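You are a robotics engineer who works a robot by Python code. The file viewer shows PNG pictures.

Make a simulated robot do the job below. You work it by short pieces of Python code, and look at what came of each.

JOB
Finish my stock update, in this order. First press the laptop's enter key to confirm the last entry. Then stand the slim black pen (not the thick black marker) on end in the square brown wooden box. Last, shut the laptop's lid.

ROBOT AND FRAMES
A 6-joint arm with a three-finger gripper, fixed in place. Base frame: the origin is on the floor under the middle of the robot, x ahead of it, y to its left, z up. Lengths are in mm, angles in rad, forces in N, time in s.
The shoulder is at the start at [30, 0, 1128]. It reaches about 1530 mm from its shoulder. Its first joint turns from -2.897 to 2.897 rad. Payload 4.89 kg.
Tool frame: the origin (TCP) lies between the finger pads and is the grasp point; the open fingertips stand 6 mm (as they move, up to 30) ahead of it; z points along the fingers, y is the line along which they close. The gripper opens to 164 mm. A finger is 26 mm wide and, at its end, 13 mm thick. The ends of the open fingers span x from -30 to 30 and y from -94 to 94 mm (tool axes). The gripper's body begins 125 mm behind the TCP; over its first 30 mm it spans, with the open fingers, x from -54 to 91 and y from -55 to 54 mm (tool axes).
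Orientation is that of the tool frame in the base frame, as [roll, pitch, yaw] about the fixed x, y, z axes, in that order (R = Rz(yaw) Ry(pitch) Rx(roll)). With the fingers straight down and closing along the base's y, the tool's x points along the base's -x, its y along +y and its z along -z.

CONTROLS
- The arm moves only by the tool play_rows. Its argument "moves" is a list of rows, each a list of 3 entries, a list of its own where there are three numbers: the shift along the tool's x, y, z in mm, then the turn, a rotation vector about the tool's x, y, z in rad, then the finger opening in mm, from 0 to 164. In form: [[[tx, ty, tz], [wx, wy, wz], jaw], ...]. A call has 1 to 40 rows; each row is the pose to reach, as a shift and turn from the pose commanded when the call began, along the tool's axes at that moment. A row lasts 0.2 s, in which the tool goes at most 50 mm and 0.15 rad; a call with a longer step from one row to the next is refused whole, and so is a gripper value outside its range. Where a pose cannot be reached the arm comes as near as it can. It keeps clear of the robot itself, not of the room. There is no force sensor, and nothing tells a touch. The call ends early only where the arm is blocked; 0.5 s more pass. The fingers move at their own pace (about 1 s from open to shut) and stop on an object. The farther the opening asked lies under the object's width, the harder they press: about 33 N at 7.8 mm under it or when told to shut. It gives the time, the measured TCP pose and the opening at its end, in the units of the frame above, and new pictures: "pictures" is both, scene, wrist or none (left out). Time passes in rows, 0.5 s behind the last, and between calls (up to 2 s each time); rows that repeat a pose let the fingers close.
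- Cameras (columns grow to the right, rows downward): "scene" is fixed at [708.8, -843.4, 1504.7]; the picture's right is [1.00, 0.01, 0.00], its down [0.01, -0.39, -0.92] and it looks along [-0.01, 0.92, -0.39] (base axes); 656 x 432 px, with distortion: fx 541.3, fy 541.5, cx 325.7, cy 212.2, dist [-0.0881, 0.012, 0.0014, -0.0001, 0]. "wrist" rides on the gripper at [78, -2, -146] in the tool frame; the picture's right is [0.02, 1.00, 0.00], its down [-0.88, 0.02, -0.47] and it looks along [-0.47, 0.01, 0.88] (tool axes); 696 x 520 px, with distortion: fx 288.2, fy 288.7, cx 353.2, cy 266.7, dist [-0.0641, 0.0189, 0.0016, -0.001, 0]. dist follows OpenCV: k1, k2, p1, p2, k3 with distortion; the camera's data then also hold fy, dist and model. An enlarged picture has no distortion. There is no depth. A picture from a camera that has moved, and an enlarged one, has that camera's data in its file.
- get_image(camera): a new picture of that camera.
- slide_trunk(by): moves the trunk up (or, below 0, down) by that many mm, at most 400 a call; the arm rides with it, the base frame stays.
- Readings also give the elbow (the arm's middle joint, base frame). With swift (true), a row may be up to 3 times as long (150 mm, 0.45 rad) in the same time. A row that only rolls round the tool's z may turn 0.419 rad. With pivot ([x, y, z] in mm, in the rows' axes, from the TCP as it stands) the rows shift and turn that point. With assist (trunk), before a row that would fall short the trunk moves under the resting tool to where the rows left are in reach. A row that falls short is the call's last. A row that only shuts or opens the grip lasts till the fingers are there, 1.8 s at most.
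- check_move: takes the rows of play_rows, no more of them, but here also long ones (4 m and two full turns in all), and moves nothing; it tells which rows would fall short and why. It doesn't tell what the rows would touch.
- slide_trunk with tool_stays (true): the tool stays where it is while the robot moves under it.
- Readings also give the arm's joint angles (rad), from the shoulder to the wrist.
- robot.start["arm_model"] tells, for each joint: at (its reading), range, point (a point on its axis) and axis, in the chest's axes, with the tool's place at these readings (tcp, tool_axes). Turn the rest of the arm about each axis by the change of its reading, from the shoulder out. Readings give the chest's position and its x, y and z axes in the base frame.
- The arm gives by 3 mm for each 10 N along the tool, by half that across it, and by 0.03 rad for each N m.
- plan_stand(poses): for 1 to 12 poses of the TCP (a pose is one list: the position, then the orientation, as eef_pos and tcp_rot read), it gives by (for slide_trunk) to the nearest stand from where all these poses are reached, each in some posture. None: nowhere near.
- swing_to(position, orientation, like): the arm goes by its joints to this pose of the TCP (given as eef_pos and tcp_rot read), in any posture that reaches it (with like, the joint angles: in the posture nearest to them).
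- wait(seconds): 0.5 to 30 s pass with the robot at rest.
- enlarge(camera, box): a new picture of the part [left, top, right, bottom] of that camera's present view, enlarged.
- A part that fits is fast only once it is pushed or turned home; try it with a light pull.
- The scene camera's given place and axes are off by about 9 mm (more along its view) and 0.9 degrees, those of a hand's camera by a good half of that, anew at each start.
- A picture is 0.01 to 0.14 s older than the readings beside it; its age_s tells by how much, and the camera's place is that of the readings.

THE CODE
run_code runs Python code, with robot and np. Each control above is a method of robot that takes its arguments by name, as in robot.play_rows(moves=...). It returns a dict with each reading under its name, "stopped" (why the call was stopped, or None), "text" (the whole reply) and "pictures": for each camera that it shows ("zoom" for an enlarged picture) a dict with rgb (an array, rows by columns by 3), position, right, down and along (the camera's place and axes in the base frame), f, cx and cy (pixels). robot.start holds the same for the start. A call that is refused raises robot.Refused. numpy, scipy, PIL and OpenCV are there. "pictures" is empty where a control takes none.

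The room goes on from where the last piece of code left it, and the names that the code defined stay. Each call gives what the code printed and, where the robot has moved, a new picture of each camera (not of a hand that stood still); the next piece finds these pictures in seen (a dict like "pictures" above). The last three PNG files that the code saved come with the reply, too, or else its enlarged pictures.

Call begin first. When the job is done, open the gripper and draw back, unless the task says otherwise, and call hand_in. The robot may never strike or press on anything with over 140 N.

Request:
begin()

```text
The code runs in /workdir/runs/start0.
clock: 0.0
eef_pos: [221.2, 591.4, 1179.9]
tcp_rot: [-3.141, 0.0, -3.141]
finger_gap: 163.6
joint angles: [-1.257, 0.052, 0.0, 2.032, 0.0, 1.571, 1.257]
elbow: [36.3, 25.1, 1721.3]
trunk travel left (down, up): [-175.0, 215.0]
chest position: [-0.5, -0.1, 1128.3]
chest axes: [[1.0, -0.0002, 0.0], [0.0002, 1.0, 0.0], [0.0, 0.0, 1.0]]
at 0 s; pictures: scene, wrist
```

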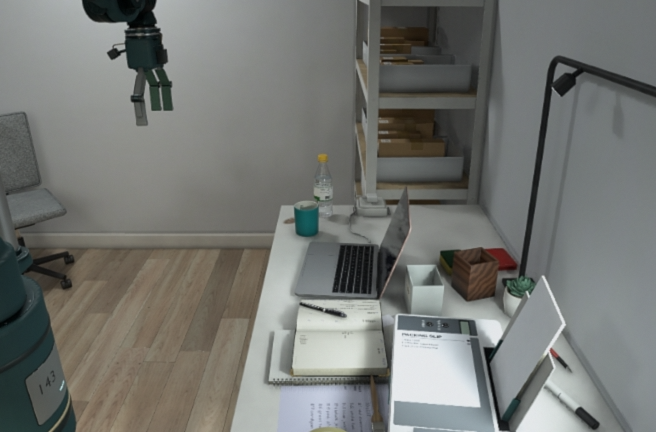

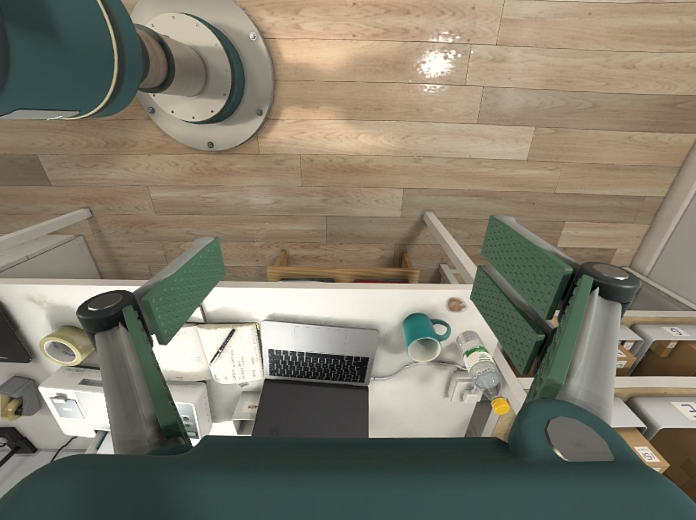

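```python
import json
print({k:(v if k!='pictures' else list(v)) for k,v in robot.start.items()})
for c,p in robot.start['pictures'].items():
    print(c,{k:v for k,v in p.items() if k!='rgb'})
r=robot.enlarge(camera='scene',box=[270,170,490,330])
r=robot.enlarge(camera='scene',box=[420,230,640,432])
r=robot.enlarge(camera='wrist',box=[170,280,430,450])
```

```text
{'stopped': None, 'text': 'clock: 0.0\neef_pos: [221.2, 591.4, 1179.9]\ntcp_rot: [-3.141, 0.0, -3.141]\nfinger_gap: 163.6\njoint angles: [-1.257, 0.052, 0.0, 2.032, 0.0, 1.571, 1.257]\nelbow: [36.3, 25.1, 1721.3]\ntrunk travel left (down, up): [-175.0, 215.0]\nchest position: [-0.5, -0.1, 1128.3]\nchest axes: [[1.0, -0.0002, 0.0], [0.0002, 1.0, 0.0], [0.0, 0.0, 1.0]]', 'clock': 0.0, 'eef_pos': [221.2, 591.4, 1179.9], 'tcp_rot': [-3.141, 0.0, -3.141], 'finger_gap': 163.6, 'joint angles': [-1.257, 0.052, 0.0, 2.032, 0.0, 1.571, 1.257], 'elbow': [36.3, 25.1, 1721.3], 'trunk travel left (down, up)': [-175.0, 215.0], 'chest position': [-0.5, -0.1, 1128.3], 'chest axes': [[1.0, -0.0002, 0.0], [0.0002, 1.0, 0.0], [0.0, 0.0, 1.0]], 'pictures': ['scene', 'wrist'], 'arm_model': {'at': [-1.25734, 0.05184, 0.0, 2.03156, 0.0, 1.5708, 1.25751], 'range': [[-2.86234, 2.86234], [-0.90757, 1.46608], [0.0, 0.0], [0.48869, 2.9147], [-2.86234, 2.86234], [-2.00713, 2.00713], [-3.00197, 3.00197]], 'point': [[30.0, 0.0, -178.0], [30.0, 0.0, 0.0], [32.8, 8.8, 177.6], [39.5, 29.2, 592.0], [190.6, 495.4, 348.7], [221.5, 590.6, 348.7], [221.5, 590.6, 283.7]], 'axis': [[0.0, 0.0, -1.0], [0.0, 0.0, 0.0], [0.0, 0.0, 0.0], [0.0, 0.0, 0.0], [0.3084, 0.9513, 0.0], [-0.9512, 0.3084, 0.0], [0.0, 0.0, -1.0]], 'slides': [False, False, False, False, False, False, False], 'tcp': [221.5, 590.6, 51.7], 'tool_axes': [[-1.0, 0.0003, 0.0], [0.0003, 1.0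, 0.0], [0.0, 0.0, -1.0]]}}
scene {'position': array([ 708.8, -843.4, 1504.7]), 'right': array([0.9999, 0.0146, 0.    ]), 'down': array([ 0.0057, -0.3938, -0.9192]), 'along': array([-0.0134,  0.9191, -0.3939]), 'f': 541.3, 'cx': 325.7, 'cy': 212.2, 'fy': 541.5, 'dist': array([-0.0881,  0.012 ,  0.0014, -0.0001,  0.    ]), 'model': 'radial', 'age_s': 0.028}
wrist {'position': array([ 144. ,  588.7, 1325. ]), 'right': array([-2.060e-02,  9.998e-01,  8.000e-04]), 'down': array([0.881 , 0.0178, 0.4728]), 'along': array([ 0.4726,  0.0104, -0.8812]), 'f': 288.2, 'cx': 353.2, 'cy': 266.7, 'fy': 288.7, 'dist': array([-0.0641,  0.0189,  0.0016, -0.001 ,  0.    ]), 'model': 'radial', 'age_s': 0.045}
at 0 s; pictures: 002_zoom.png, 003_zoom.png, 004_zoom.png
```

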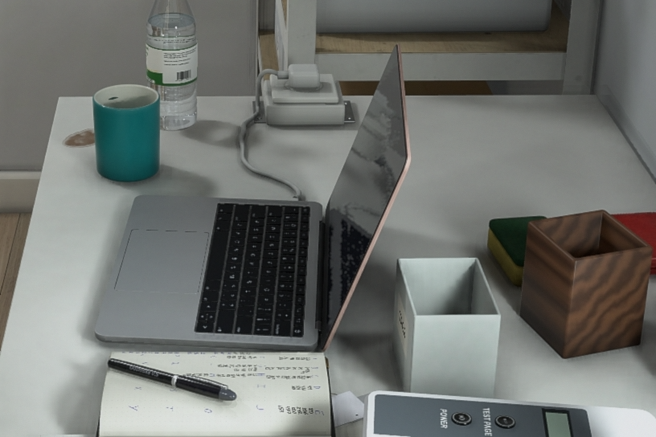

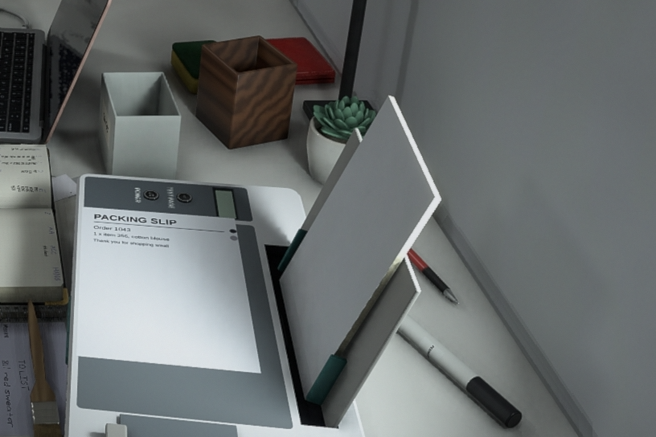

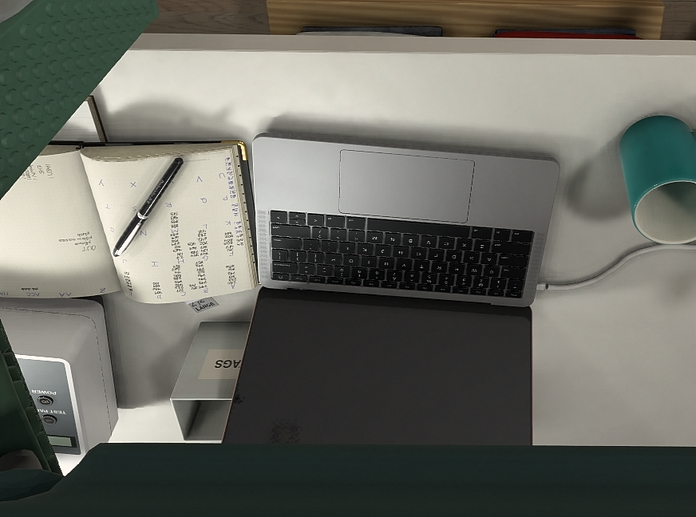

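```python
import numpy as np, cv2
from scipy.spatial.transform import Rotation as Rot
from PIL import Image
np.set_printoptions(precision=1,suppress=True)
def ray(p,u,v):
    K=np.array([[p['f'],0,p['cx']],[0,p.get('fy',p['f']),p['cy']],[0,0,1.]])
    d=p.get('dist',None)
    d=np.zeros(5) if d is None else np.array(d,float)
    x,y=cv2.undistortPointsIter(np.array([[[u,v]]],float),K,d,None,None,(3,100,1e-9))[0,0]
    r=np.array(p['right'])*x+np.array(p['down'])*y+np.array(p['along'])
    return np.array(p['position'],float),r/np.linalg.norm(r)
def proj(p,P):
    K=np.array([[p['f'],0,p['cx']],[0,p.get('fy',p['f']),p['cy']],[0,0,1.]])
    d=p.get('dist',None)
    d=np.zeros(5) if d is None else np.array(d,float)
    P=np.atleast_2d(np.array(P,float))-p['position']
    Q=np.c_[P@p['right'],P@p['down'],P@p['along']]
    return cv2.projectPoints(Q,np.zeros(3),np.zeros(3),K,d)[0][:,0]
def tri(*obs):
    A=np.zeros((3,3));b=np.zeros(3);L=[]
    for p,u,v in obs:
        o,d=ray(p,u,v);M=np.eye(3)-np.outer(d,d);A+=M;b+=M@o;L.append((o,M))
    X=np.linalg.solve(A,b)
    return X,[round(float(np.linalg.norm(M@(X-o))),1) for o,M in L]
def onz(p,u,v,z):
    o,d=ray(p,u,v);return o+d*(z-o[2])/d[2]
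S0=robot.start['pictures']['scene'];W0=robot.start['pictures']['wrist']
for n,a,b in [('lap front right',(293,294),(261,321)),('lap front left',(311,241),(378,330)),('pen tip',(300,303),(235,329)),('pen end',(346,316),(211,363)),('bottle cap',(323,156),(501,407)),('table corner',(281,206),(475,286)),('mug',(306,205),(424,349))]:
    print(n,tri((S0,*a),(W0,*b)))
print(r['pictures']['zoom'].keys())
print({k:v for k,v in r['pictures']['zoom'].items() if k!='rgb'})
```

```text
lap front right (array([607.2, 366.5, 754.8]), [1.6, 1.6])
lap front left (array([637.2, 664.8, 756.3]), [5.6, 5.6])
pen tip (array([627.4, 301.9, 767.2]), [0.9, 0.9])
pen end (array([738.2, 222.3, 781.4]), [3.5, 3.5])
bottle cap (array([671.5, 909. , 954.5]), [5.9, 5.9])
table corner (array([511.6, 891.5, 767.2]), [21.9, 21.9])
mug (array([619.8, 763. , 837.9]), [3.7, 3.7])
dict_keys(['position', 'right', 'down', 'along', 'f', 'cx', 'cy', 'age_s', 'rgb'])
{'position': array([ 144. ,  588.7, 1325. ]), 'right': array([-0.,  1.,  0.]), 'down': array([0.9, 0. , 0.5]), 'along': array([ 0.5,  0. , -0.9]), 'f': 745.2, 'cx': 491.7, 'cy': -4.1, 'age_s': 0.045}
at 0 s; pictures: none, as the robot has not moved
```

```python
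def Rm(rpy): return Rot.from_euler('xyz',rpy).as_matrix()
def rpy(R): return Rot.from_matrix(R).as_euler('xyz')
RD=np.array([[-1,0,0],[0,1,0],[0,0,-1.]])
def Rz(a): return Rot.from_euler('z',a).as_matrix()
def Ry(a): return Rot.from_euler('y',a).as_matrix()
def Rx(a): return Rot.from_euler('x',a).as_matrix()
ST={'p':np.array(robot.start['eef_pos']),'R':Rm(robot.start['tcp_rot']),'jaw':164,'last':robot.start}
def mkrows(way,step=45,rstep=0.13,start=None):
    # way: list of (p,R,jaw); returns absolute poses
    p0,R0,j0=start or (ST['p'],ST['R'],ST['jaw']);out=[]
    for w in way:
        p,R,j=w[:3]; st=w[3] if len(w)>3 else step
        p=p0 if p is None else np.array(p,float);R=R0 if R is None else R;j=j0 if j is None else j
        rv=Rot.from_matrix(R0.T@R).as_rotvec()
        n=int(max(1,np.ceil(np.linalg.norm(p-p0)/st-1e-6),np.ceil(np.linalg.norm(rv)/rstep)))
        for i in range(1,n+1):
            out.append((p0+(p-p0)*i/n,R0@Rot.from_rotvec(rv*i/n).as_matrix(),j))
        p0,R0,j0=p,R,j
    return out
def rel(poses):
    p0,R0=ST['p'],ST['R']
    return [[[float(x) for x in R0.T@(p-p0)],[float(x) for x in Rot.from_matrix(R0.T@R).as_rotvec()],float(j)] for p,R,j in poses]
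def report(r):
    ST['last']=r
    m=np.array(r['eef_pos']);Rr=Rm(r['tcp_rot'])
    e=Rot.from_matrix(Rr@ST['R'].T).as_rotvec()
    print('t',r['clock'],'pos',m,'err',m-ST['p'],'rot err mrad',e*1000,'gap',r['finger_gap'],'stopped',r['stopped'],'q',r['joint angles'])
def play(poses,pictures='none',quiet=False):
    r=None
    while poses:
        ch,poses=poses[:40],poses[40:]
        r=robot.play_rows(moves=rel(ch),pictures=pictures if not poses else 'none')
        ST['p'],ST['R'],ST['jaw']=ch[-1]
        if not quiet: report(r)
        ST['last']=r
        if r['stopped']:
            print('STOPPED',r['text']);sync(r);break
    return r
def sync(r):
    ST['p']=np.array(r['eef_pos'],float);ST['R']=Rm(r['tcp_rot'])
def go(p=None,R=None,jaw=None,step=45,pictures='none',rstep=0.13,quiet=False):
    return play(mkrows([(p,R,jaw)],step,rstep),pictures,quiet)
def check(way):
    ps=[];p0,R0,j0=ST['p'],ST['R'],ST['jaw']
    for p,R,j in way:
        p0=p0 if p is None else np.array(p,float);R0=R0 if R is None else R;j0=j0 if j is None else j
        ps.append((p0,R0,j0))
    print(robot.check_move(moves=rel(ps))['text'])
def pic(c='wrist'): return robot.get_image(camera=c)['pictures'][c]
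def zoom(c,box): return robot.enlarge(camera=c,box=box)['pictures']['zoom']
check([((640,400,1120),RD,164)])
r=go((640,400,1120),RD,164)
```

```text
every row is in reach
t 2.7 pos [ 639.1  399.  1120. ] err [-0.9 -1.   0. ] rot err mrad [ 6.6 12.  -0.4] gap 164.0 stopped None q [-0.576, 0.276, 0.0, 2.112, 0.01, 1.578, 0.578]
at 3 s; pictures: scene, wrist
```

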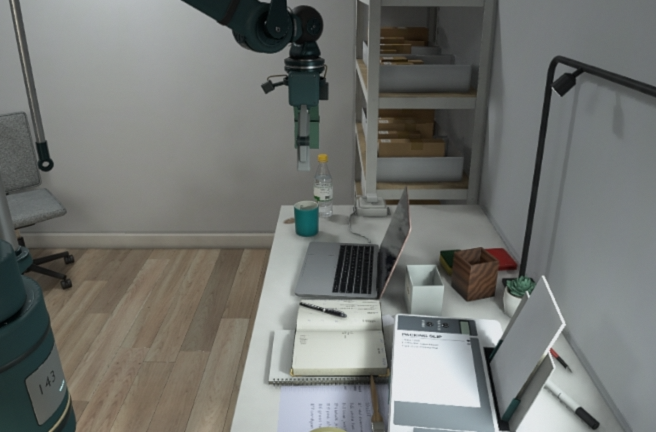

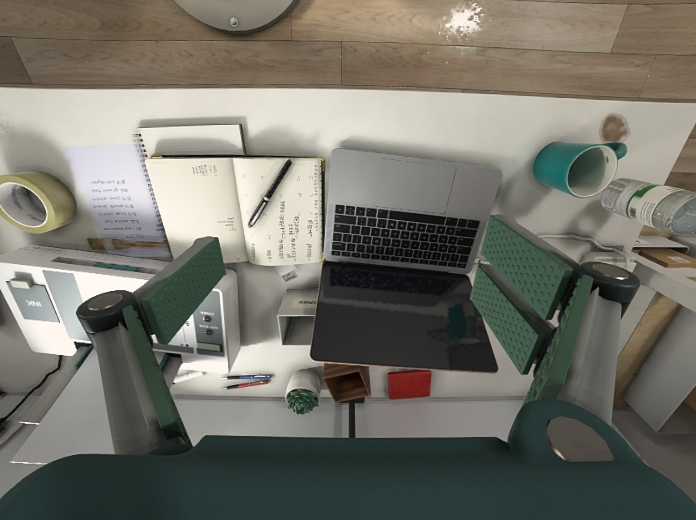

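```python
W1=pic('wrist');S1=pic('scene')
Z1k=zoom('wrist',[315,140,515,290])
Z1p=zoom('wrist',[210,140,350,245])
Z1b=zoom('wrist',[160,280,440,440])
print(robot.wait(seconds=0.5)['text'])
```

```text
clock: 3.2
eef_pos: [638.7, 399.4, 1119.8]
tcp_rot: [3.141, 0.001, -3.14]
finger_gap: 163.5
joint angles: [-0.581, 0.274, 0.0, 2.114, 0.0, 1.571, 0.581]
elbow: [164.0, 88.0, 1699.3]
trunk travel left (down, up): [-175.0, 215.0]
chest position: [-0.5, -0.1, 1128.3]
chest axes: [[1.0, 0.0, 0.0], [0.0, 1.0, 0.0], [0.0, 0.0, 1.0]]
at 3 s; pictures: scene, wrist, 010_zoom.png, 011_zoom.png, 012_zoom.png
```

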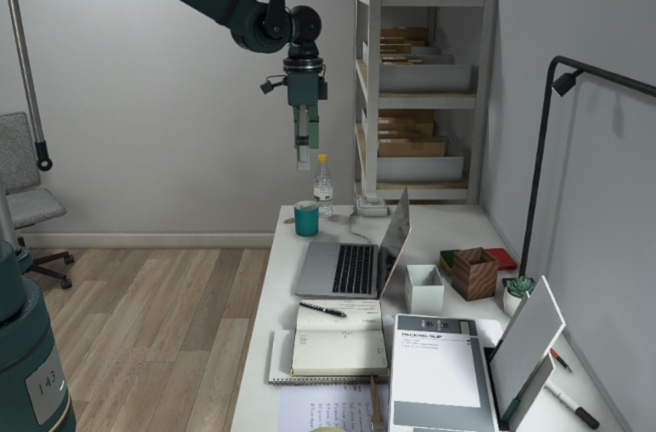

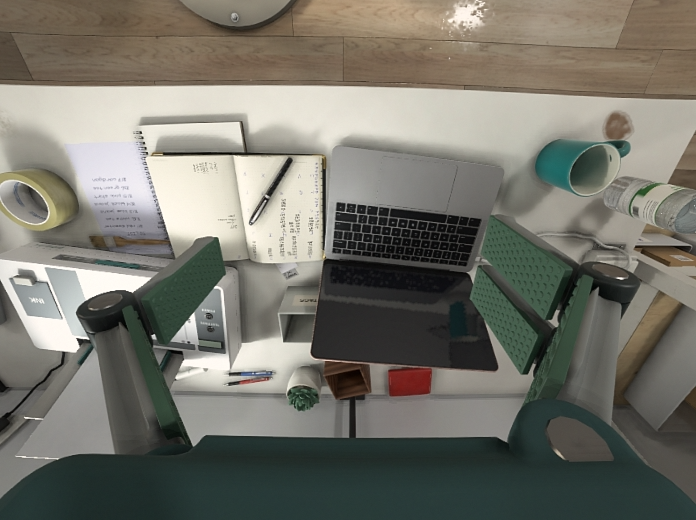

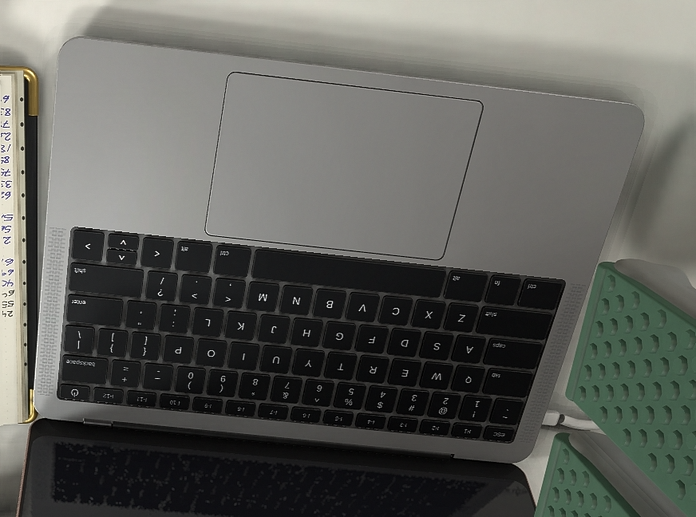

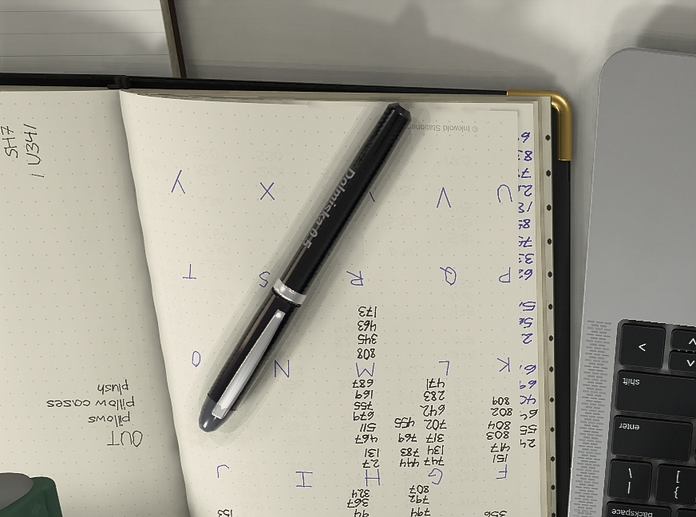

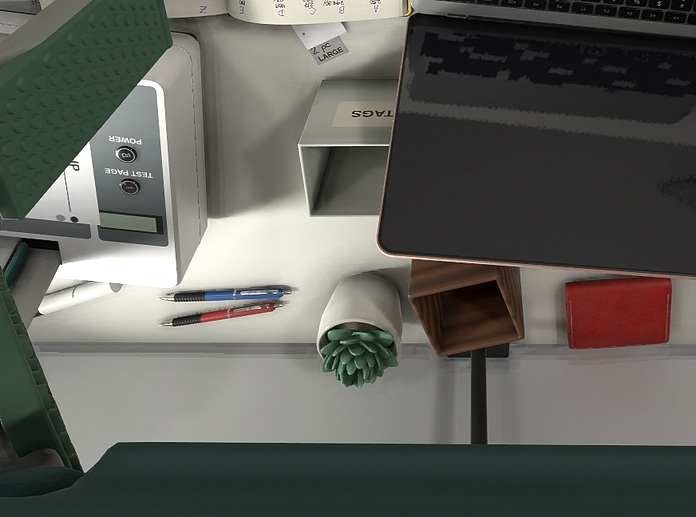

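```python
VIEWS=[]
def snap(boxes=((174,60,522,320),),w=0.7):
    r=robot.wait(seconds=w)
    p=pic('wrist')
    v={'p':np.array(r['eef_pos']),'R':Rm(r['tcp_rot']),'w':p,'z':[zoom('wrist',list(b)) for b in boxes],'s':pic('scene')}
    VIEWS.append(v);return v
snap()
for p,R in [((720,330,1020),RD),((700,330,1020),Rz(-0.8)@RD),((690,430,1020),Rz(0.7)@RD),((700,400,1020),Rz(1.57)@RD)]:
    go(p,R,164);snap()
for v in VIEWS:
    w=v['w'];print(v['R'].T@(w['position']-v['p']),(v['R'].T@w['along'])*1000,(v['R'].T@w['right'])*1000)
def mont(ims,name,cols=2):
    h=max(i.shape[0] for i in ims);w=max(i.shape[1] for i in ims)
    rows=(len(ims)+cols-1)//cols
    M=np.zeros((rows*h,cols*w,3),np.uint8)
    for k,i in enumerate(ims): M[k//cols*h:k//cols*h+i.shape[0],k%cols*w:k%cols*w+i.shape[1]]=i
    Image.fromarray(M).save(name)
mont([v['w']['rgb'] for v in VIEWS[1:]],'m.png')
```

```text
t 5.3 pos [ 720.9  329.4 1020.7] err [ 0.9 -0.6  0.7] rot err mrad [2.6 1.  1.6] gap 163.5 stopped None q [-0.443, 0.426, 0.0, 2.265, 0.002, 1.573, 0.445]
t 7.9 pos [ 700.9  328.9 1020.8] err [ 0.9 -1.1  0.8] rot err mrad [-3.9  2.6 -3.6] gap 164.2 stopped None q [-0.457, 0.403, 0.0, 2.281, -0.002, 1.574, 1.26]
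t 11.4 pos [ 689.6  428.5 1021. ] err [-0.4 -1.5  1. ] rot err mrad [-1.3  5.5  5.6] gap 164.0 stopped None q [-0.576, 0.457, 0.0, 2.25, 0.002, 1.574, -0.129]
t 13.9 pos [ 700.2  399.2 1018.6] err [ 0.2 -0.8 -1.4] rot err mrad [ 3.  -1.6  4.6] gap 163.7 stopped None q [-0.536, 0.447, 0.0, 2.257, 0.003, 1.569, -1.038]
[  76.8   -0.6 -146.6] [-472.3    7.8  881.4] [ 18.8 999.8   1.2]
[  77.6   -2.2 -146.2] [-472.6    8.1  881.3] [ 18.2 999.8   0.7]
[  78.3   -1.7 -145.5] [-473.7   10.1  880.6] [ 22.4 999.8   0.6]
[  76.6   -1.3 -144.4] [-472.9   12.4  881. ] [ 23.8 999.7  -1.5]
[  78.1   -3.2 -146.3] [-472.8   11.3  881. ] [ 20.8 999.8  -1.7]
at 15 s; pictures: scene, wrist, m.png
```

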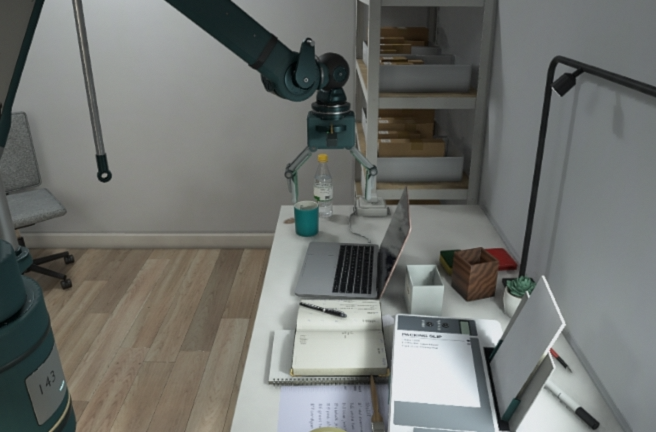

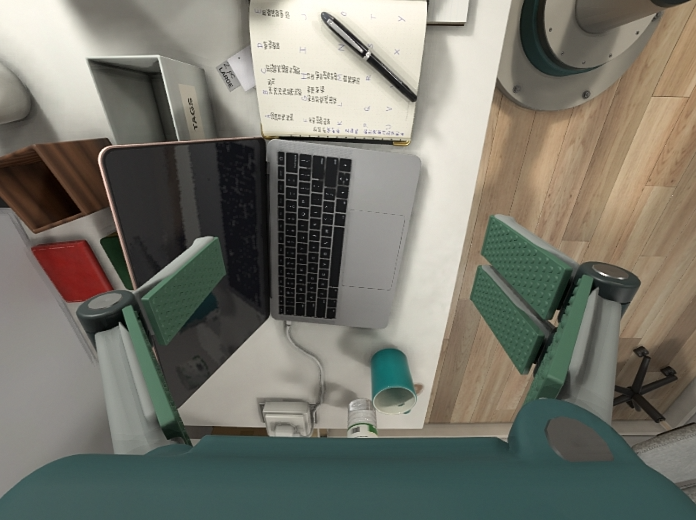

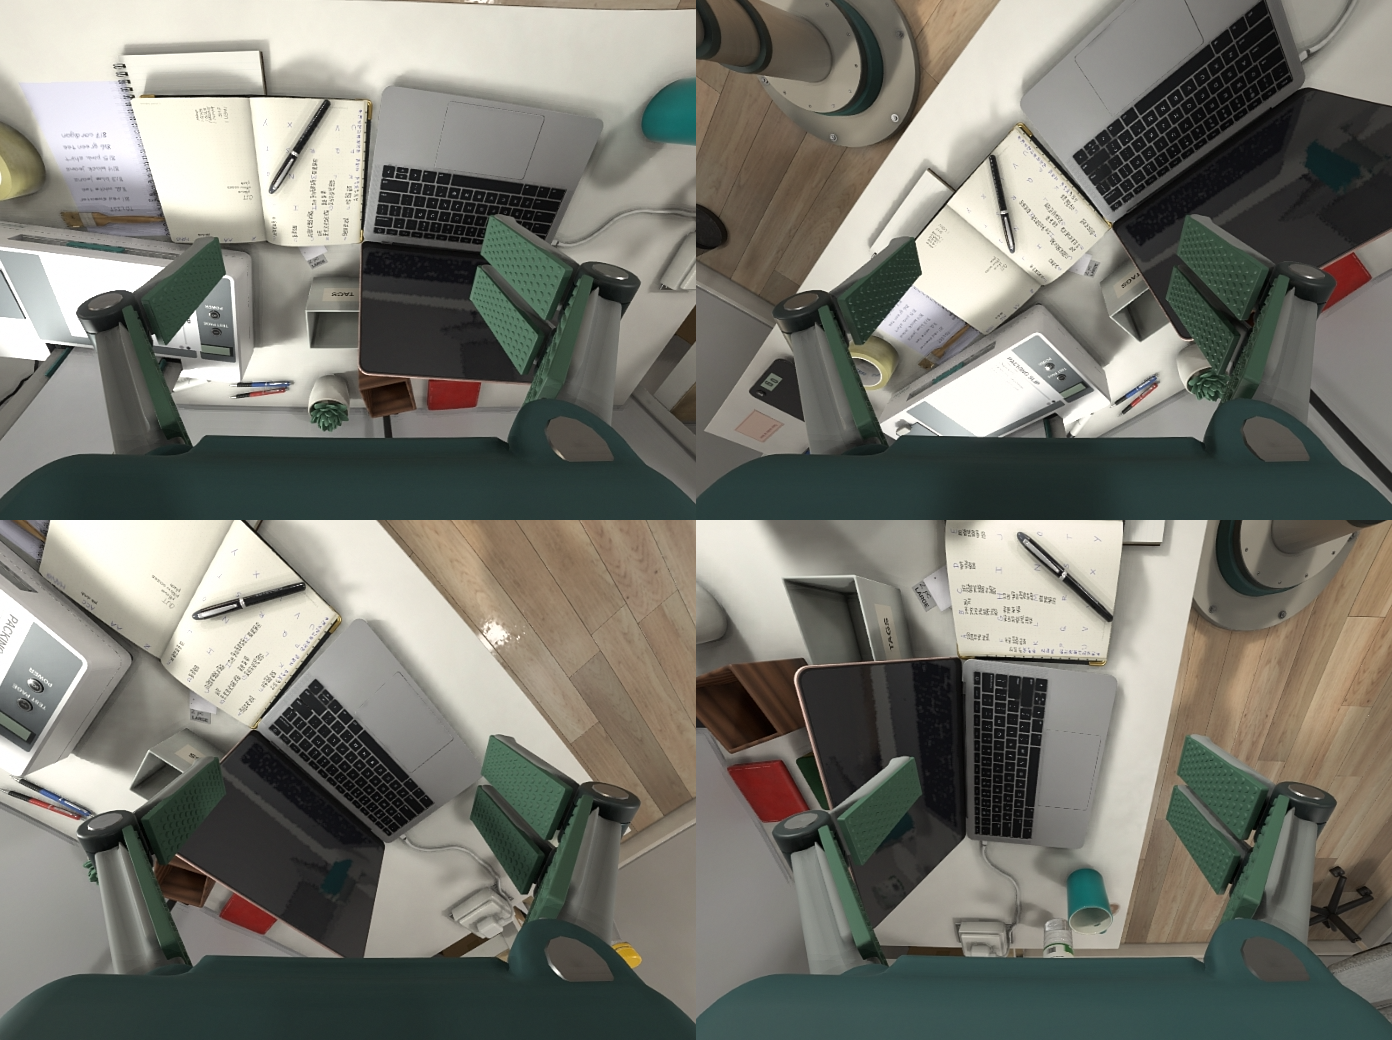

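```python
B2=((174,0,522,260),)
for p,R in [((740,330,1020),Ry(0.35)@Rz(1.57)@RD),((740,360,1030),Rx(-0.35)@Rz(1.57)@RD),((760,400,1030),Rz(2.3)@RD),((950,440,1050),Rz(1.57)@RD),((990,400,1050),Rz(0.7)@RD),((1010,380,1050),Rz(0)@RD)]:
    go(p,R,164);snap(B2)
mont([v['w']['rgb'] for v in VIEWS[5:]],'m.png')
```

```text
t 15.6 pos [ 738.9  328.9 1020.9] err [-1.1 -1.1  0.9] rot err mrad [ 3.3 -1.4  1.5] gap 163.7 stopped None q [-0.384, 0.593, 0.0, 2.197, 0.14, 1.892, -1.166]
t 17.4 pos [ 740.3  359.1 1030.9] err [ 0.3 -0.9  0.9] rot err mrad [ 1.  -5.   3.5] gap 163.9 stopped None q [-0.576, 0.543, 0.0, 2.21, -0.298, 1.754, -1.023]
t 20.0 pos [ 759.5  398.8 1029.8] err [-0.5 -1.2 -0.2] rot err mrad [-0.4  0.4  1.6] gap 164.1 stopped None q [-0.501, 0.508, 0.0, 2.194, -0.002, 1.571, -1.803]
t 22.3 pos [ 948.5  440.6 1050.8] err [-1.5  0.6  0.8] rot err mrad [-6.   5.6 -5.4] gap 163.5 stopped None q [-0.447, 0.775, 0.0, 1.953, -0.002, 1.58, -1.117]
t 24.8 pos [ 990.5  399.  1050.1] err [ 0.5 -1.   0.1] rot err mrad [-0.7 -3.2 -1.4] gap 164.0 stopped None q [-0.394, 0.805, 0.0, 1.93, -0.002, 1.569, -0.304]
t 27.1 pos [1009.   379.5 1050.7] err [-1.  -0.5  0.7] rot err mrad [-0.6 -2.  -2.6] gap 163.9 stopped None q [-0.368, 0.824, 0.0, 1.913, 0.0, 1.569, 0.37]
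at 28 s; pictures: scene, wrist, m.png
```

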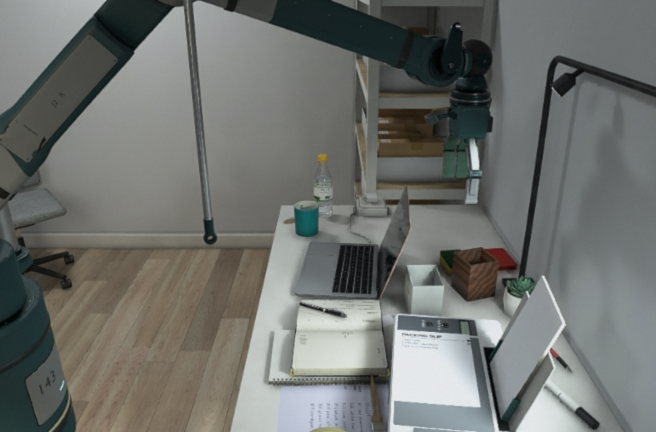

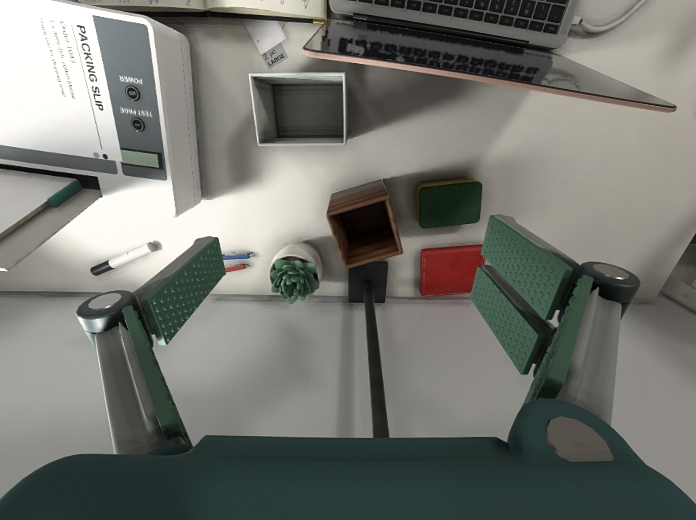

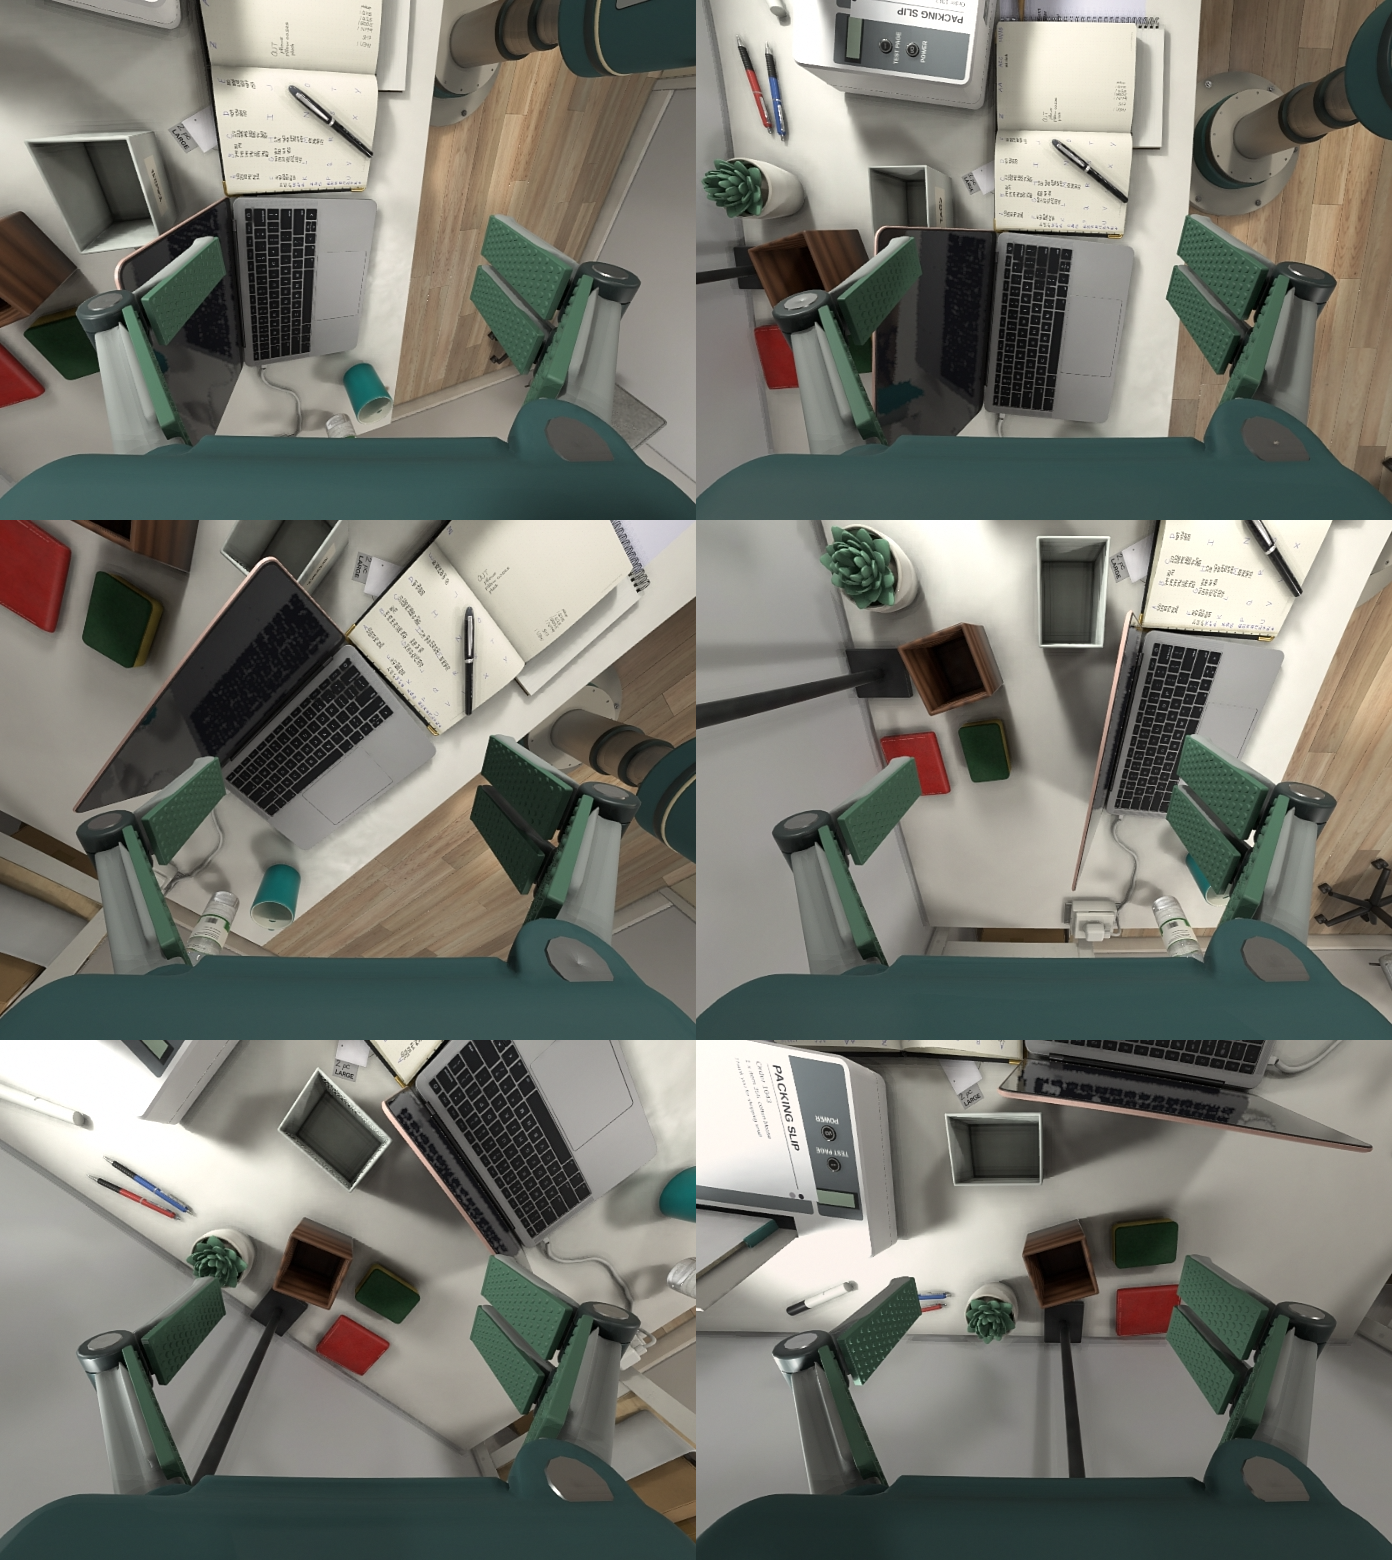

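```python
from scipy.optimize import least_squares
from scipy.sparse import lil_matrix
GM=np.full((520,696),255,np.uint8)
cv2.fillPoly(GM,[np.array([(0,445),(100,440),(68,300),(130,280),(200,228),(232,232),(232,285),(175,350),(200,425),(500,425),(525,385),(462,305),(478,208),(510,208),(590,255),(650,265),(625,410),(696,450),(696,520),(0,520)])],0)
def undn(p,uv):
    K=np.array([[p['f'],0,p['cx']],[0,p.get('fy',p['f']),p['cy']],[0,0,1.]])
    d=np.array(p.get('dist',np.zeros(5)),float)
    return cv2.undistortPointsIter(np.array(uv,float).reshape(-1,1,2),K,d,None,None,(3,100,1e-9))[:,0]
def camR(p):
    M=np.c_[p['right'],p['down'],p['along']];U,_,Vt=np.linalg.svd(M);return U@Vt
sift=cv2.SIFT_create(4000,contrastThreshold=0.02,enable_precise_upscale=True)
def feats(v):
    w=v['w'];K=np.array([[w['f'],0,w['cx']],[0,w['fy'],w['cy']],[0,0,1.]])
    N=[];D=[]
    for p in v['z']+[w]:
        g=cv2.cvtColor(p['rgb'],cv2.COLOR_RGB2GRAY)
        k,d=sift.detectAndCompute(g,None)
        n=undn(p,[x.pt for x in k])
        uv=cv2.projectPoints(np.c_[n,np.ones(len(n))],np.zeros(3),np.zeros(3),K,np.array(w['dist']))[0][:,0]
        ok=GM[np.clip(uv[:,1].astype(int),0,519),np.clip(uv[:,0].astype(int),0,695)]>0
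        if p is w:
            z=v['z'][0];zu=n*z['f']+[z['cx'],z['cy']]
            ok&=~((zu[:,0]>5)&(zu[:,0]<690)&(zu[:,1]>5)&(zu[:,1]<515))
        N.append(n[ok]);D.append(d[ok])
    return np.vstack(N),np.vstack(D)
for v in VIEWS: v['n'],v['d']=feats(v)
print([len(v['n']) for v in VIEWS])
bf=cv2.BFMatcher()
PAIRS=[]
for i in range(len(VIEWS)):
    for j in range(i+1,len(VIEWS)):
        a,b=VIEWS[i],VIEWS[j]
        m=[x for x,y in bf.knnMatch(a['d'],b['d'],k=2) if x.distance<0.72*y.distance]
        ia=np.array([x.queryIdx for x in m]);ib=np.array([x.trainIdx for x in m])
        if len(m)<5: continue
        da=np.c_[a['n'][ia],np.ones(len(m))]@camR(a['w']).T;db=np.c_[b['n'][ib],np.ones(len(m))]@camR(b['w']).T
        oa,ob=a['w']['position'],b['w']['position'];keep=[]
        for k in range(len(m)):
            t=np.linalg.lstsq(np.c_[da[k],-db[k]],ob-oa,rcond=None)[0]
            Pa=oa+t[0]*da[k];Pb=ob+t[1]*db[k]
            if t.min()>100 and np.linalg.norm(Pa-Pb)<18 and 690<Pa[2]<900: keep.append((ia[k],ib[k]))
        PAIRS.append((i,j,keep));print(i,j,len(m),len(keep),end=' | ')
```

```text
[1194, 1101, 1372, 1435, 1290, 1004, 1079, 1542, 1105, 1240, 866]
0 1 195 158 | 0 2 169 133 | 0 3 130 93 | 0 4 68 44 | 0 5 45 27 | 0 6 72 53 | 0 7 52 35 | 0 8 41 20 | 0 9 36 12 | 0 10 33 6 | 1 2 189 159 | 1 3 190 137 | 1 4 122 106 | 1 5 91 72 | 1 6 118 85 | 1 7 109 86 | 1 8 50 29 | 1 9 30 10 | 1 10 37 9 | 2 3 225 129 | 2 4 137 95 | 2 5 78 48 | 2 6 109 70 | 2 7 127 91 | 2 8 62 35 | 2 9 56 24 | 2 10 70 19 | 3 4 153 120 | 3 5 83 64 | 3 6 95 58 | 3 7 134 105 | 3 8 66 49 | 3 9 36 17 | 3 10 33 5 | 4 5 173 102 | 4 6 158 103 | 4 7 145 118 | 4 8 79 40 | 4 9 32 5 | 4 10 36 2 | 5 6 147 108 | 5 7 177 135 | 5 8 45 25 | 5 9 30 16 | 5 10 28 4 | 6 7 122 104 | 6 8 56 37 | 6 9 43 24 | 6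 10 38 10 | 7 8 89 57 | 7 9 63 28 | 7 10 30 9 | 8 9 111 81 | 8 10 73 35 | 9 10 99 60 |
at 28 s; pictures: none, as the robot has not moved
```

```python
par={}
def find(x):
    while par.setdefault(x,x)!=x: x=par[x]
    return x
for i,j,keep in PAIRS:
    for a,b in keep: par[find((i,int(a)))]=find((j,int(b)))
tr={}
for x in list(par): tr.setdefault(find(x),[]).append(x)
TR=[t for t in tr.values() if len(set(i for i,_ in t))==len(t) and len(t)>=2]
print(len(TR),np.bincount([len(t) for t in TR]))
# nominal mount
Tc0=np.mean([v['R'].T@(v['w']['position']-v['p']) for v in VIEWS],0)
Rc0=Rot.from_matrix([v['R'].T@camR(v['w']) for v in VIEWS]).mean().as_matrix()
print(Tc0,Rc0*1000)
def setup(TR):
    ti=np.array([k for k,t in enumerate(TR) for _ in t]);vi=np.array([i for t in TR for i,_ in t]);nn=np.array([VIEWS[i]['n'][a] for t in TR for i,a in t]);return ti,vi,nn
def cams(x):
    O=[];RR=[]
    for k,v in enumerate(VIEWS):
        Rw=camR(v['w']);Rt=Rw@Rc0.T;pt=v['w']['position']-Rt@Tc0
        Rt=Rot.from_rotvec((x[9+6*k:12+6*k])/1000+0.5*Rot.from_matrix(v['R']@Rt.T).as_rotvec()).as_matrix()@Rt
        pt=(pt+v['p'])/2+x[6+6*k:9+6*k]
        O.append(pt+Rt@(Tc0+x[:3]));RR.append(Rt@Rc0@Rot.from_rotvec(x[3:6]/1000).as_matrix())
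    return np.array(O),np.array(RR)
def reproj(x,ti,vi,nn):
    O,RR=cams(x)
    d=np.einsum('nij,nj->ni',RR[vi],np.c_[nn,np.ones(len(nn))]);d/=np.linalg.norm(d,axis=1)[:,None]
    M=np.eye(3)-d[:,:,None]*d[:,None,:]
    A=np.zeros((ti.max()+1,3,3));b=np.zeros((ti.max()+1,3))
    np.add.at(A,ti,M);np.add.at(b,ti,np.einsum('nij,nj->ni',M,O[vi]))
    X=np.linalg.solve(A,b[...,None])[...,0]
    q=np.einsum('nji,nj->ni',RR[vi],X[ti]-O[vi])
    return (q[:,:2]/q[:,2:]-nn)*288,X
def res(x,*a):
    e,_=reproj(x,*a);e=e/0.3
    s=np.linalg.norm(e,axis=1,keepdims=True)+1e-9
    e=e*np.sqrt(np.log1p(s**2))/s
    pr=x[6:].reshape(-1,6)/[.45,.45,.45,1.3,1.3,1.3]
    return np.r_[e.ravel(),x[:3]/5,x[3:6]/9,pr.ravel()]
x=np.zeros(6+6*len(VIEWS))
for thr in [4,1.5,0.8,None]:
    a=setup(TR)
    s=least_squares(res,x,args=a,max_nfev=30);x=s.x
    e,X=reproj(x,*a);en=np.linalg.norm(e,axis=1)
    print(len(TR),'%.2f'%np.median(en),x[:6])
    if thr:
        bad=set(a[0][en>thr]);TR=[t for k,t in enumerate(TR) if k not in bad]
print('sd',np.sqrt(np.diag(np.linalg.inv(s.jac.T@s.jac)))[:6])
print(x[6:].reshape(-1,6))
XB=x.copy();XP=X.copy()
```

```text
982 [  0   0 618 171  75  57  25  21  12   3]
[  77.7   -2.4 -145.8] [[  21.3 -880.7 -473.2]
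 [ 999.8   18.7   10.2]
 [  -0.1 -473.3  880.9]]
982 0.16 [  3.    1.1 -12.4   2.4   2.2   3.1]
923 0.15 [  3.    1.1 -12.4   2.5   2.2   3.2]
844 0.13 [  3.    1.2 -12.4   2.3   2.    3.3]
769 0.11 [  3.1   1.1 -12.2   2.2   2.1   3.5]
sd [0.3 0.3 1.1 0.7 0.8 1.1]
[[ 0.1 -0.1  0.1  0.8  0.1 -0.4]
 [-0.2  0.3 -0.4 -0.5 -0.1 -0.5]
 [-0.1 -0.2 -0.2 -1.3 -0.1  0.9]
 [ 0.2 -0.3  0.  -0.6 -0.3 -0. ]
 [-0.2 -0.1  0.7 -0.4  0.3  0.4]
 [ 0.2  0.2 -0.   0.6  0.7  0.2]
 [-0.3 -0.  -0.4  0.   0.2  0.5]
 [ 0.2  0.  -0.2 -0.2 -1.4  1.2]
 [ 0.5 -0.3 -0.   0.8  0.3 -0.4]
 [-0.5  0.6  0.1  0.   0.9 -1.8]
 [ 0.2 -0.2  0.3  0.2  0.  -0.3]]
at 28 s; pictures: none, as the robot has not moved
```

```python
Tc=Tc0+XB[:3];Rc=Rc0@Rot.from_rotvec(XB[3:6]/1000).as_matrix()
def setcam(p,O,RR):
    q=dict(p);q['position']=np.array(O);q['right'],q['down'],q['along']=RR.T;return q
def fix(p):
    Rt=camR(p)@Rc0.T;pt=p['position']-Rt@Tc0
    return setcam(p,pt+Rt@Tc,Rt@Rc)
def toolcam(p,corr=True): return setcam(p,Tc if corr else Tc0,Rc if corr else Rc0)
O,RR=cams(XB)
for k,v in enumerate(VIEWS):
    v['W']=setcam(v['w'],O[k],RR[k]);v['Z']=setcam(v['z'][0],O[k],RR[k])
from PIL import ImageDraw
def mark(p,pts,col=(255,0,0),im=None,r=3,lab=False):
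    im=im or Image.fromarray(p['rgb']);d=ImageDraw.Draw(im)
    for k,(u,v) in enumerate(proj(p,pts)):
        d.line([u-r,v,u+r,v],fill=col);d.line([u,v-r,u,v+r],fill=col)
        if lab: d.text((u+4,v+2),str(k),fill=col)
    return im
za=zoom('wrist',[120,220,260,360]);zb=zoom('wrist',[450,200,600,380])
pts=[(13,-82,6),(-13,-82,6),(30,82,6),(4,82,6),(-4,82,6),(-30,82,6)]
ims=[]
for z in (za,zb):
    im=mark(toolcam(z,False),pts,(255,0,0),r=6);im=mark(toolcam(z),pts,(0,80,255),im,r=6);ims.append(np.array(im))
mont(ims,'m.png')
```

```text
at 28 s; pictures: m.png
```

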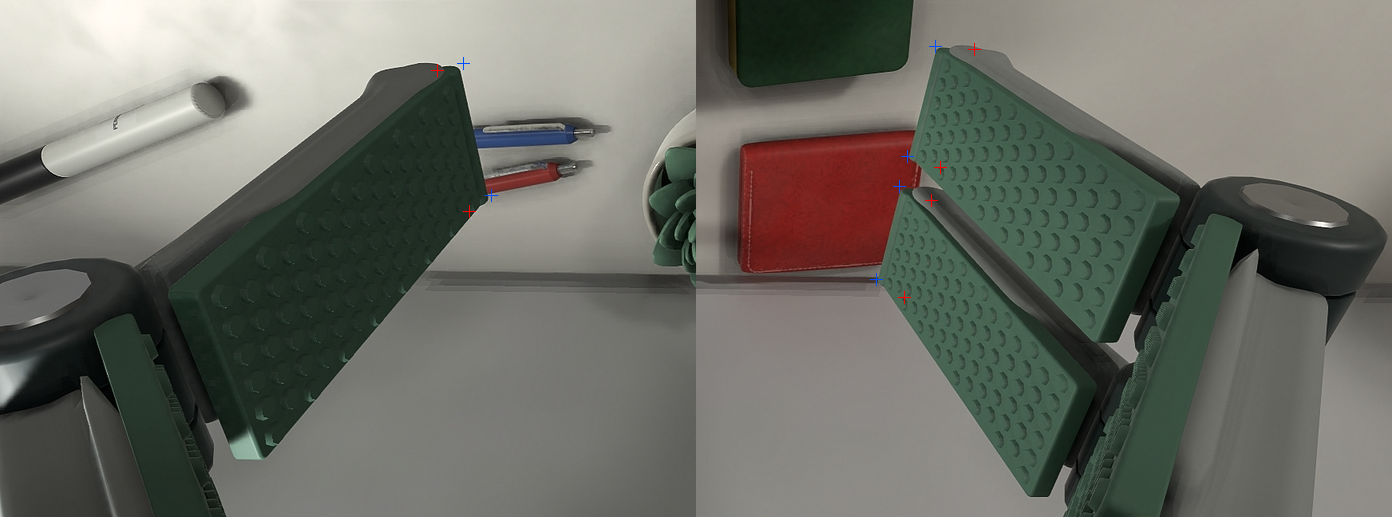

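```python
def ortho(p,c,half,z,s=5,yaw=0):
    # top view: image up = +x(rotated), image left = +y
    hx,hy=half if np.iterable(half) else (half,half)
    a=np.arange(-hx*s,hx*s)/s;b=np.arange(-hy*s,hy*s)/s
    A,B=np.meshgrid(-a,-b,indexing='ij')
    P=np.stack([A,B,0*A],-1).reshape(-1,3)@Rz(yaw).T+[c[0],c[1],z]
    uv=proj(p,P).reshape(A.shape+(2,)).astype(np.float32)
    return cv2.remap(p['rgb'],uv[...,0],uv[...,1],cv2.INTER_CUBIC)
n=np.array([len(t) for t in TR])
m=(XP[:,0]>725)&(XP[:,0]<815)&(XP[:,1]>365)&(XP[:,1]<630)&(n>=3)
print(m.sum(),np.percentile(XP[m,2],[10,25,50,75,90]))
mm=m&(abs(XP[:,2]-np.median(XP[m,2]))<2)
cf=np.linalg.lstsq(np.c_[XP[mm,:2]-[760,380],np.ones(mm.sum())],XP[mm,2],rcond=None)[0];print(cf*[1000,1000,1])
for y0 in range(200,340,20):
    m=(XP[:,0]>600)&(XP[:,0]<810)&(XP[:,1]>y0)&(XP[:,1]<y0+20)&(n>=3)
    if m.sum(): print(y0,m.sum(),np.percentile(XP[m,2],[10,50,90]))
zk=cf[2]
mont([np.clip(ortho(VIEWS[k]['Z'],(770,385),45,zk).astype(int)*2,0,255).astype(np.uint8) for k in (1,2,3,4,5,7)],'m.png',3)
```

```text
46 [763.1 763.9 764.3 764.8 765.5]
[ 10.   -0.5 764.2]
200 2 [783.1 783.3 783.5]
220 7 [793.6 795.7 798.6]
240 9 [786.1 790.2 792. ]
260 24 [778.4 779.3 781.5]
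280 38 [775.  775.8 777.5]
300 10 [770.4 772.6 773.5]
320 29 [762.8 764.2 766.7]
at 28 s; pictures: m.png
```

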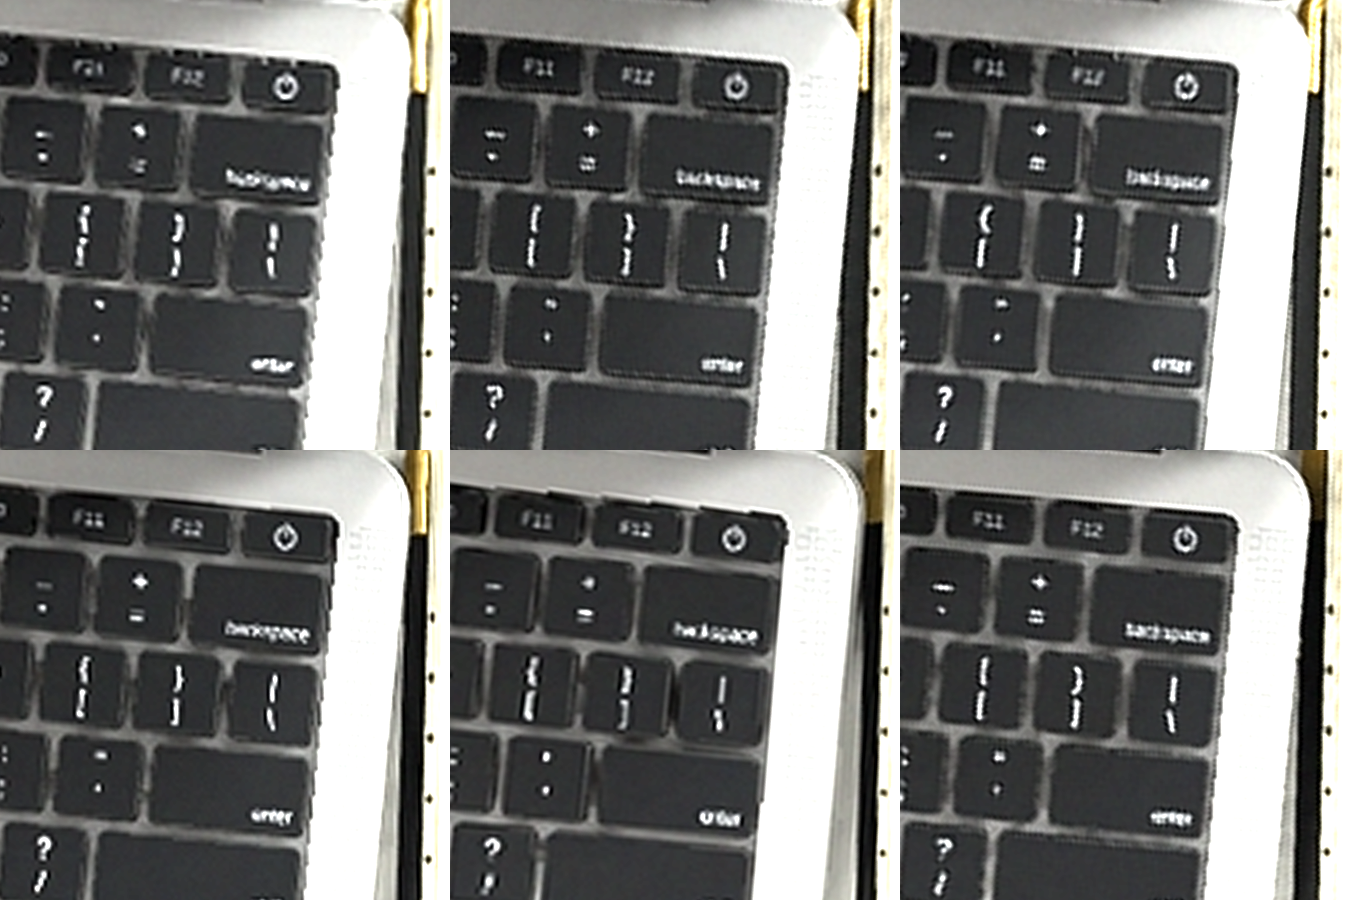

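```python
KEY=np.array([747.4,384.4,764.2]);LY=-0.095
go((800,330,1080),Rz(0.8)@RD,164)
P=np.array([640,200,1100.]);d=P-S0['position'];ang=np.arctan2(-d[2],d[1])
go(P,Rx(-ang)@Rz(np.pi/2)@RD,164)
r=robot.wait(seconds=0.7)
S=pic('scene')
ims=[]
for yy in (-88,88):
    u,v=proj(S,ST['p']+ST['R']@[0,yy,-20])[0];print(u,v)
    z=zoom('scene',[int(u-45),int(v-30),int(u+45),int(v+30)]);ims.append(z['rgb']);print(z['f'])
mont(ims,'m.png')
```

```text
t 29.7 pos [ 801.4  329.4 1080.5] err [ 1.4 -0.6  0.5] rot err mrad [-1.1 -5.4 -1.4] gap 163.2 stopped None q [-0.405, 0.468, 0.0, 2.108, -0.003, 1.566, -0.393]
t 31.6 pos [ 639.   198.1 1099.2] err [-1.  -1.9 -0.8] rot err mrad [ 6.  -8.  -0.1] gap 163.2 stopped None q [-0.464, 0.237, 0.0, 2.21, -0.332, 1.724, -1.131]
342.4219157924605 183.7376914357882
3938.0
257.44755821118815 183.36163888138125
3919.4
at 32 s; pictures: scene, wrist, m.png
```

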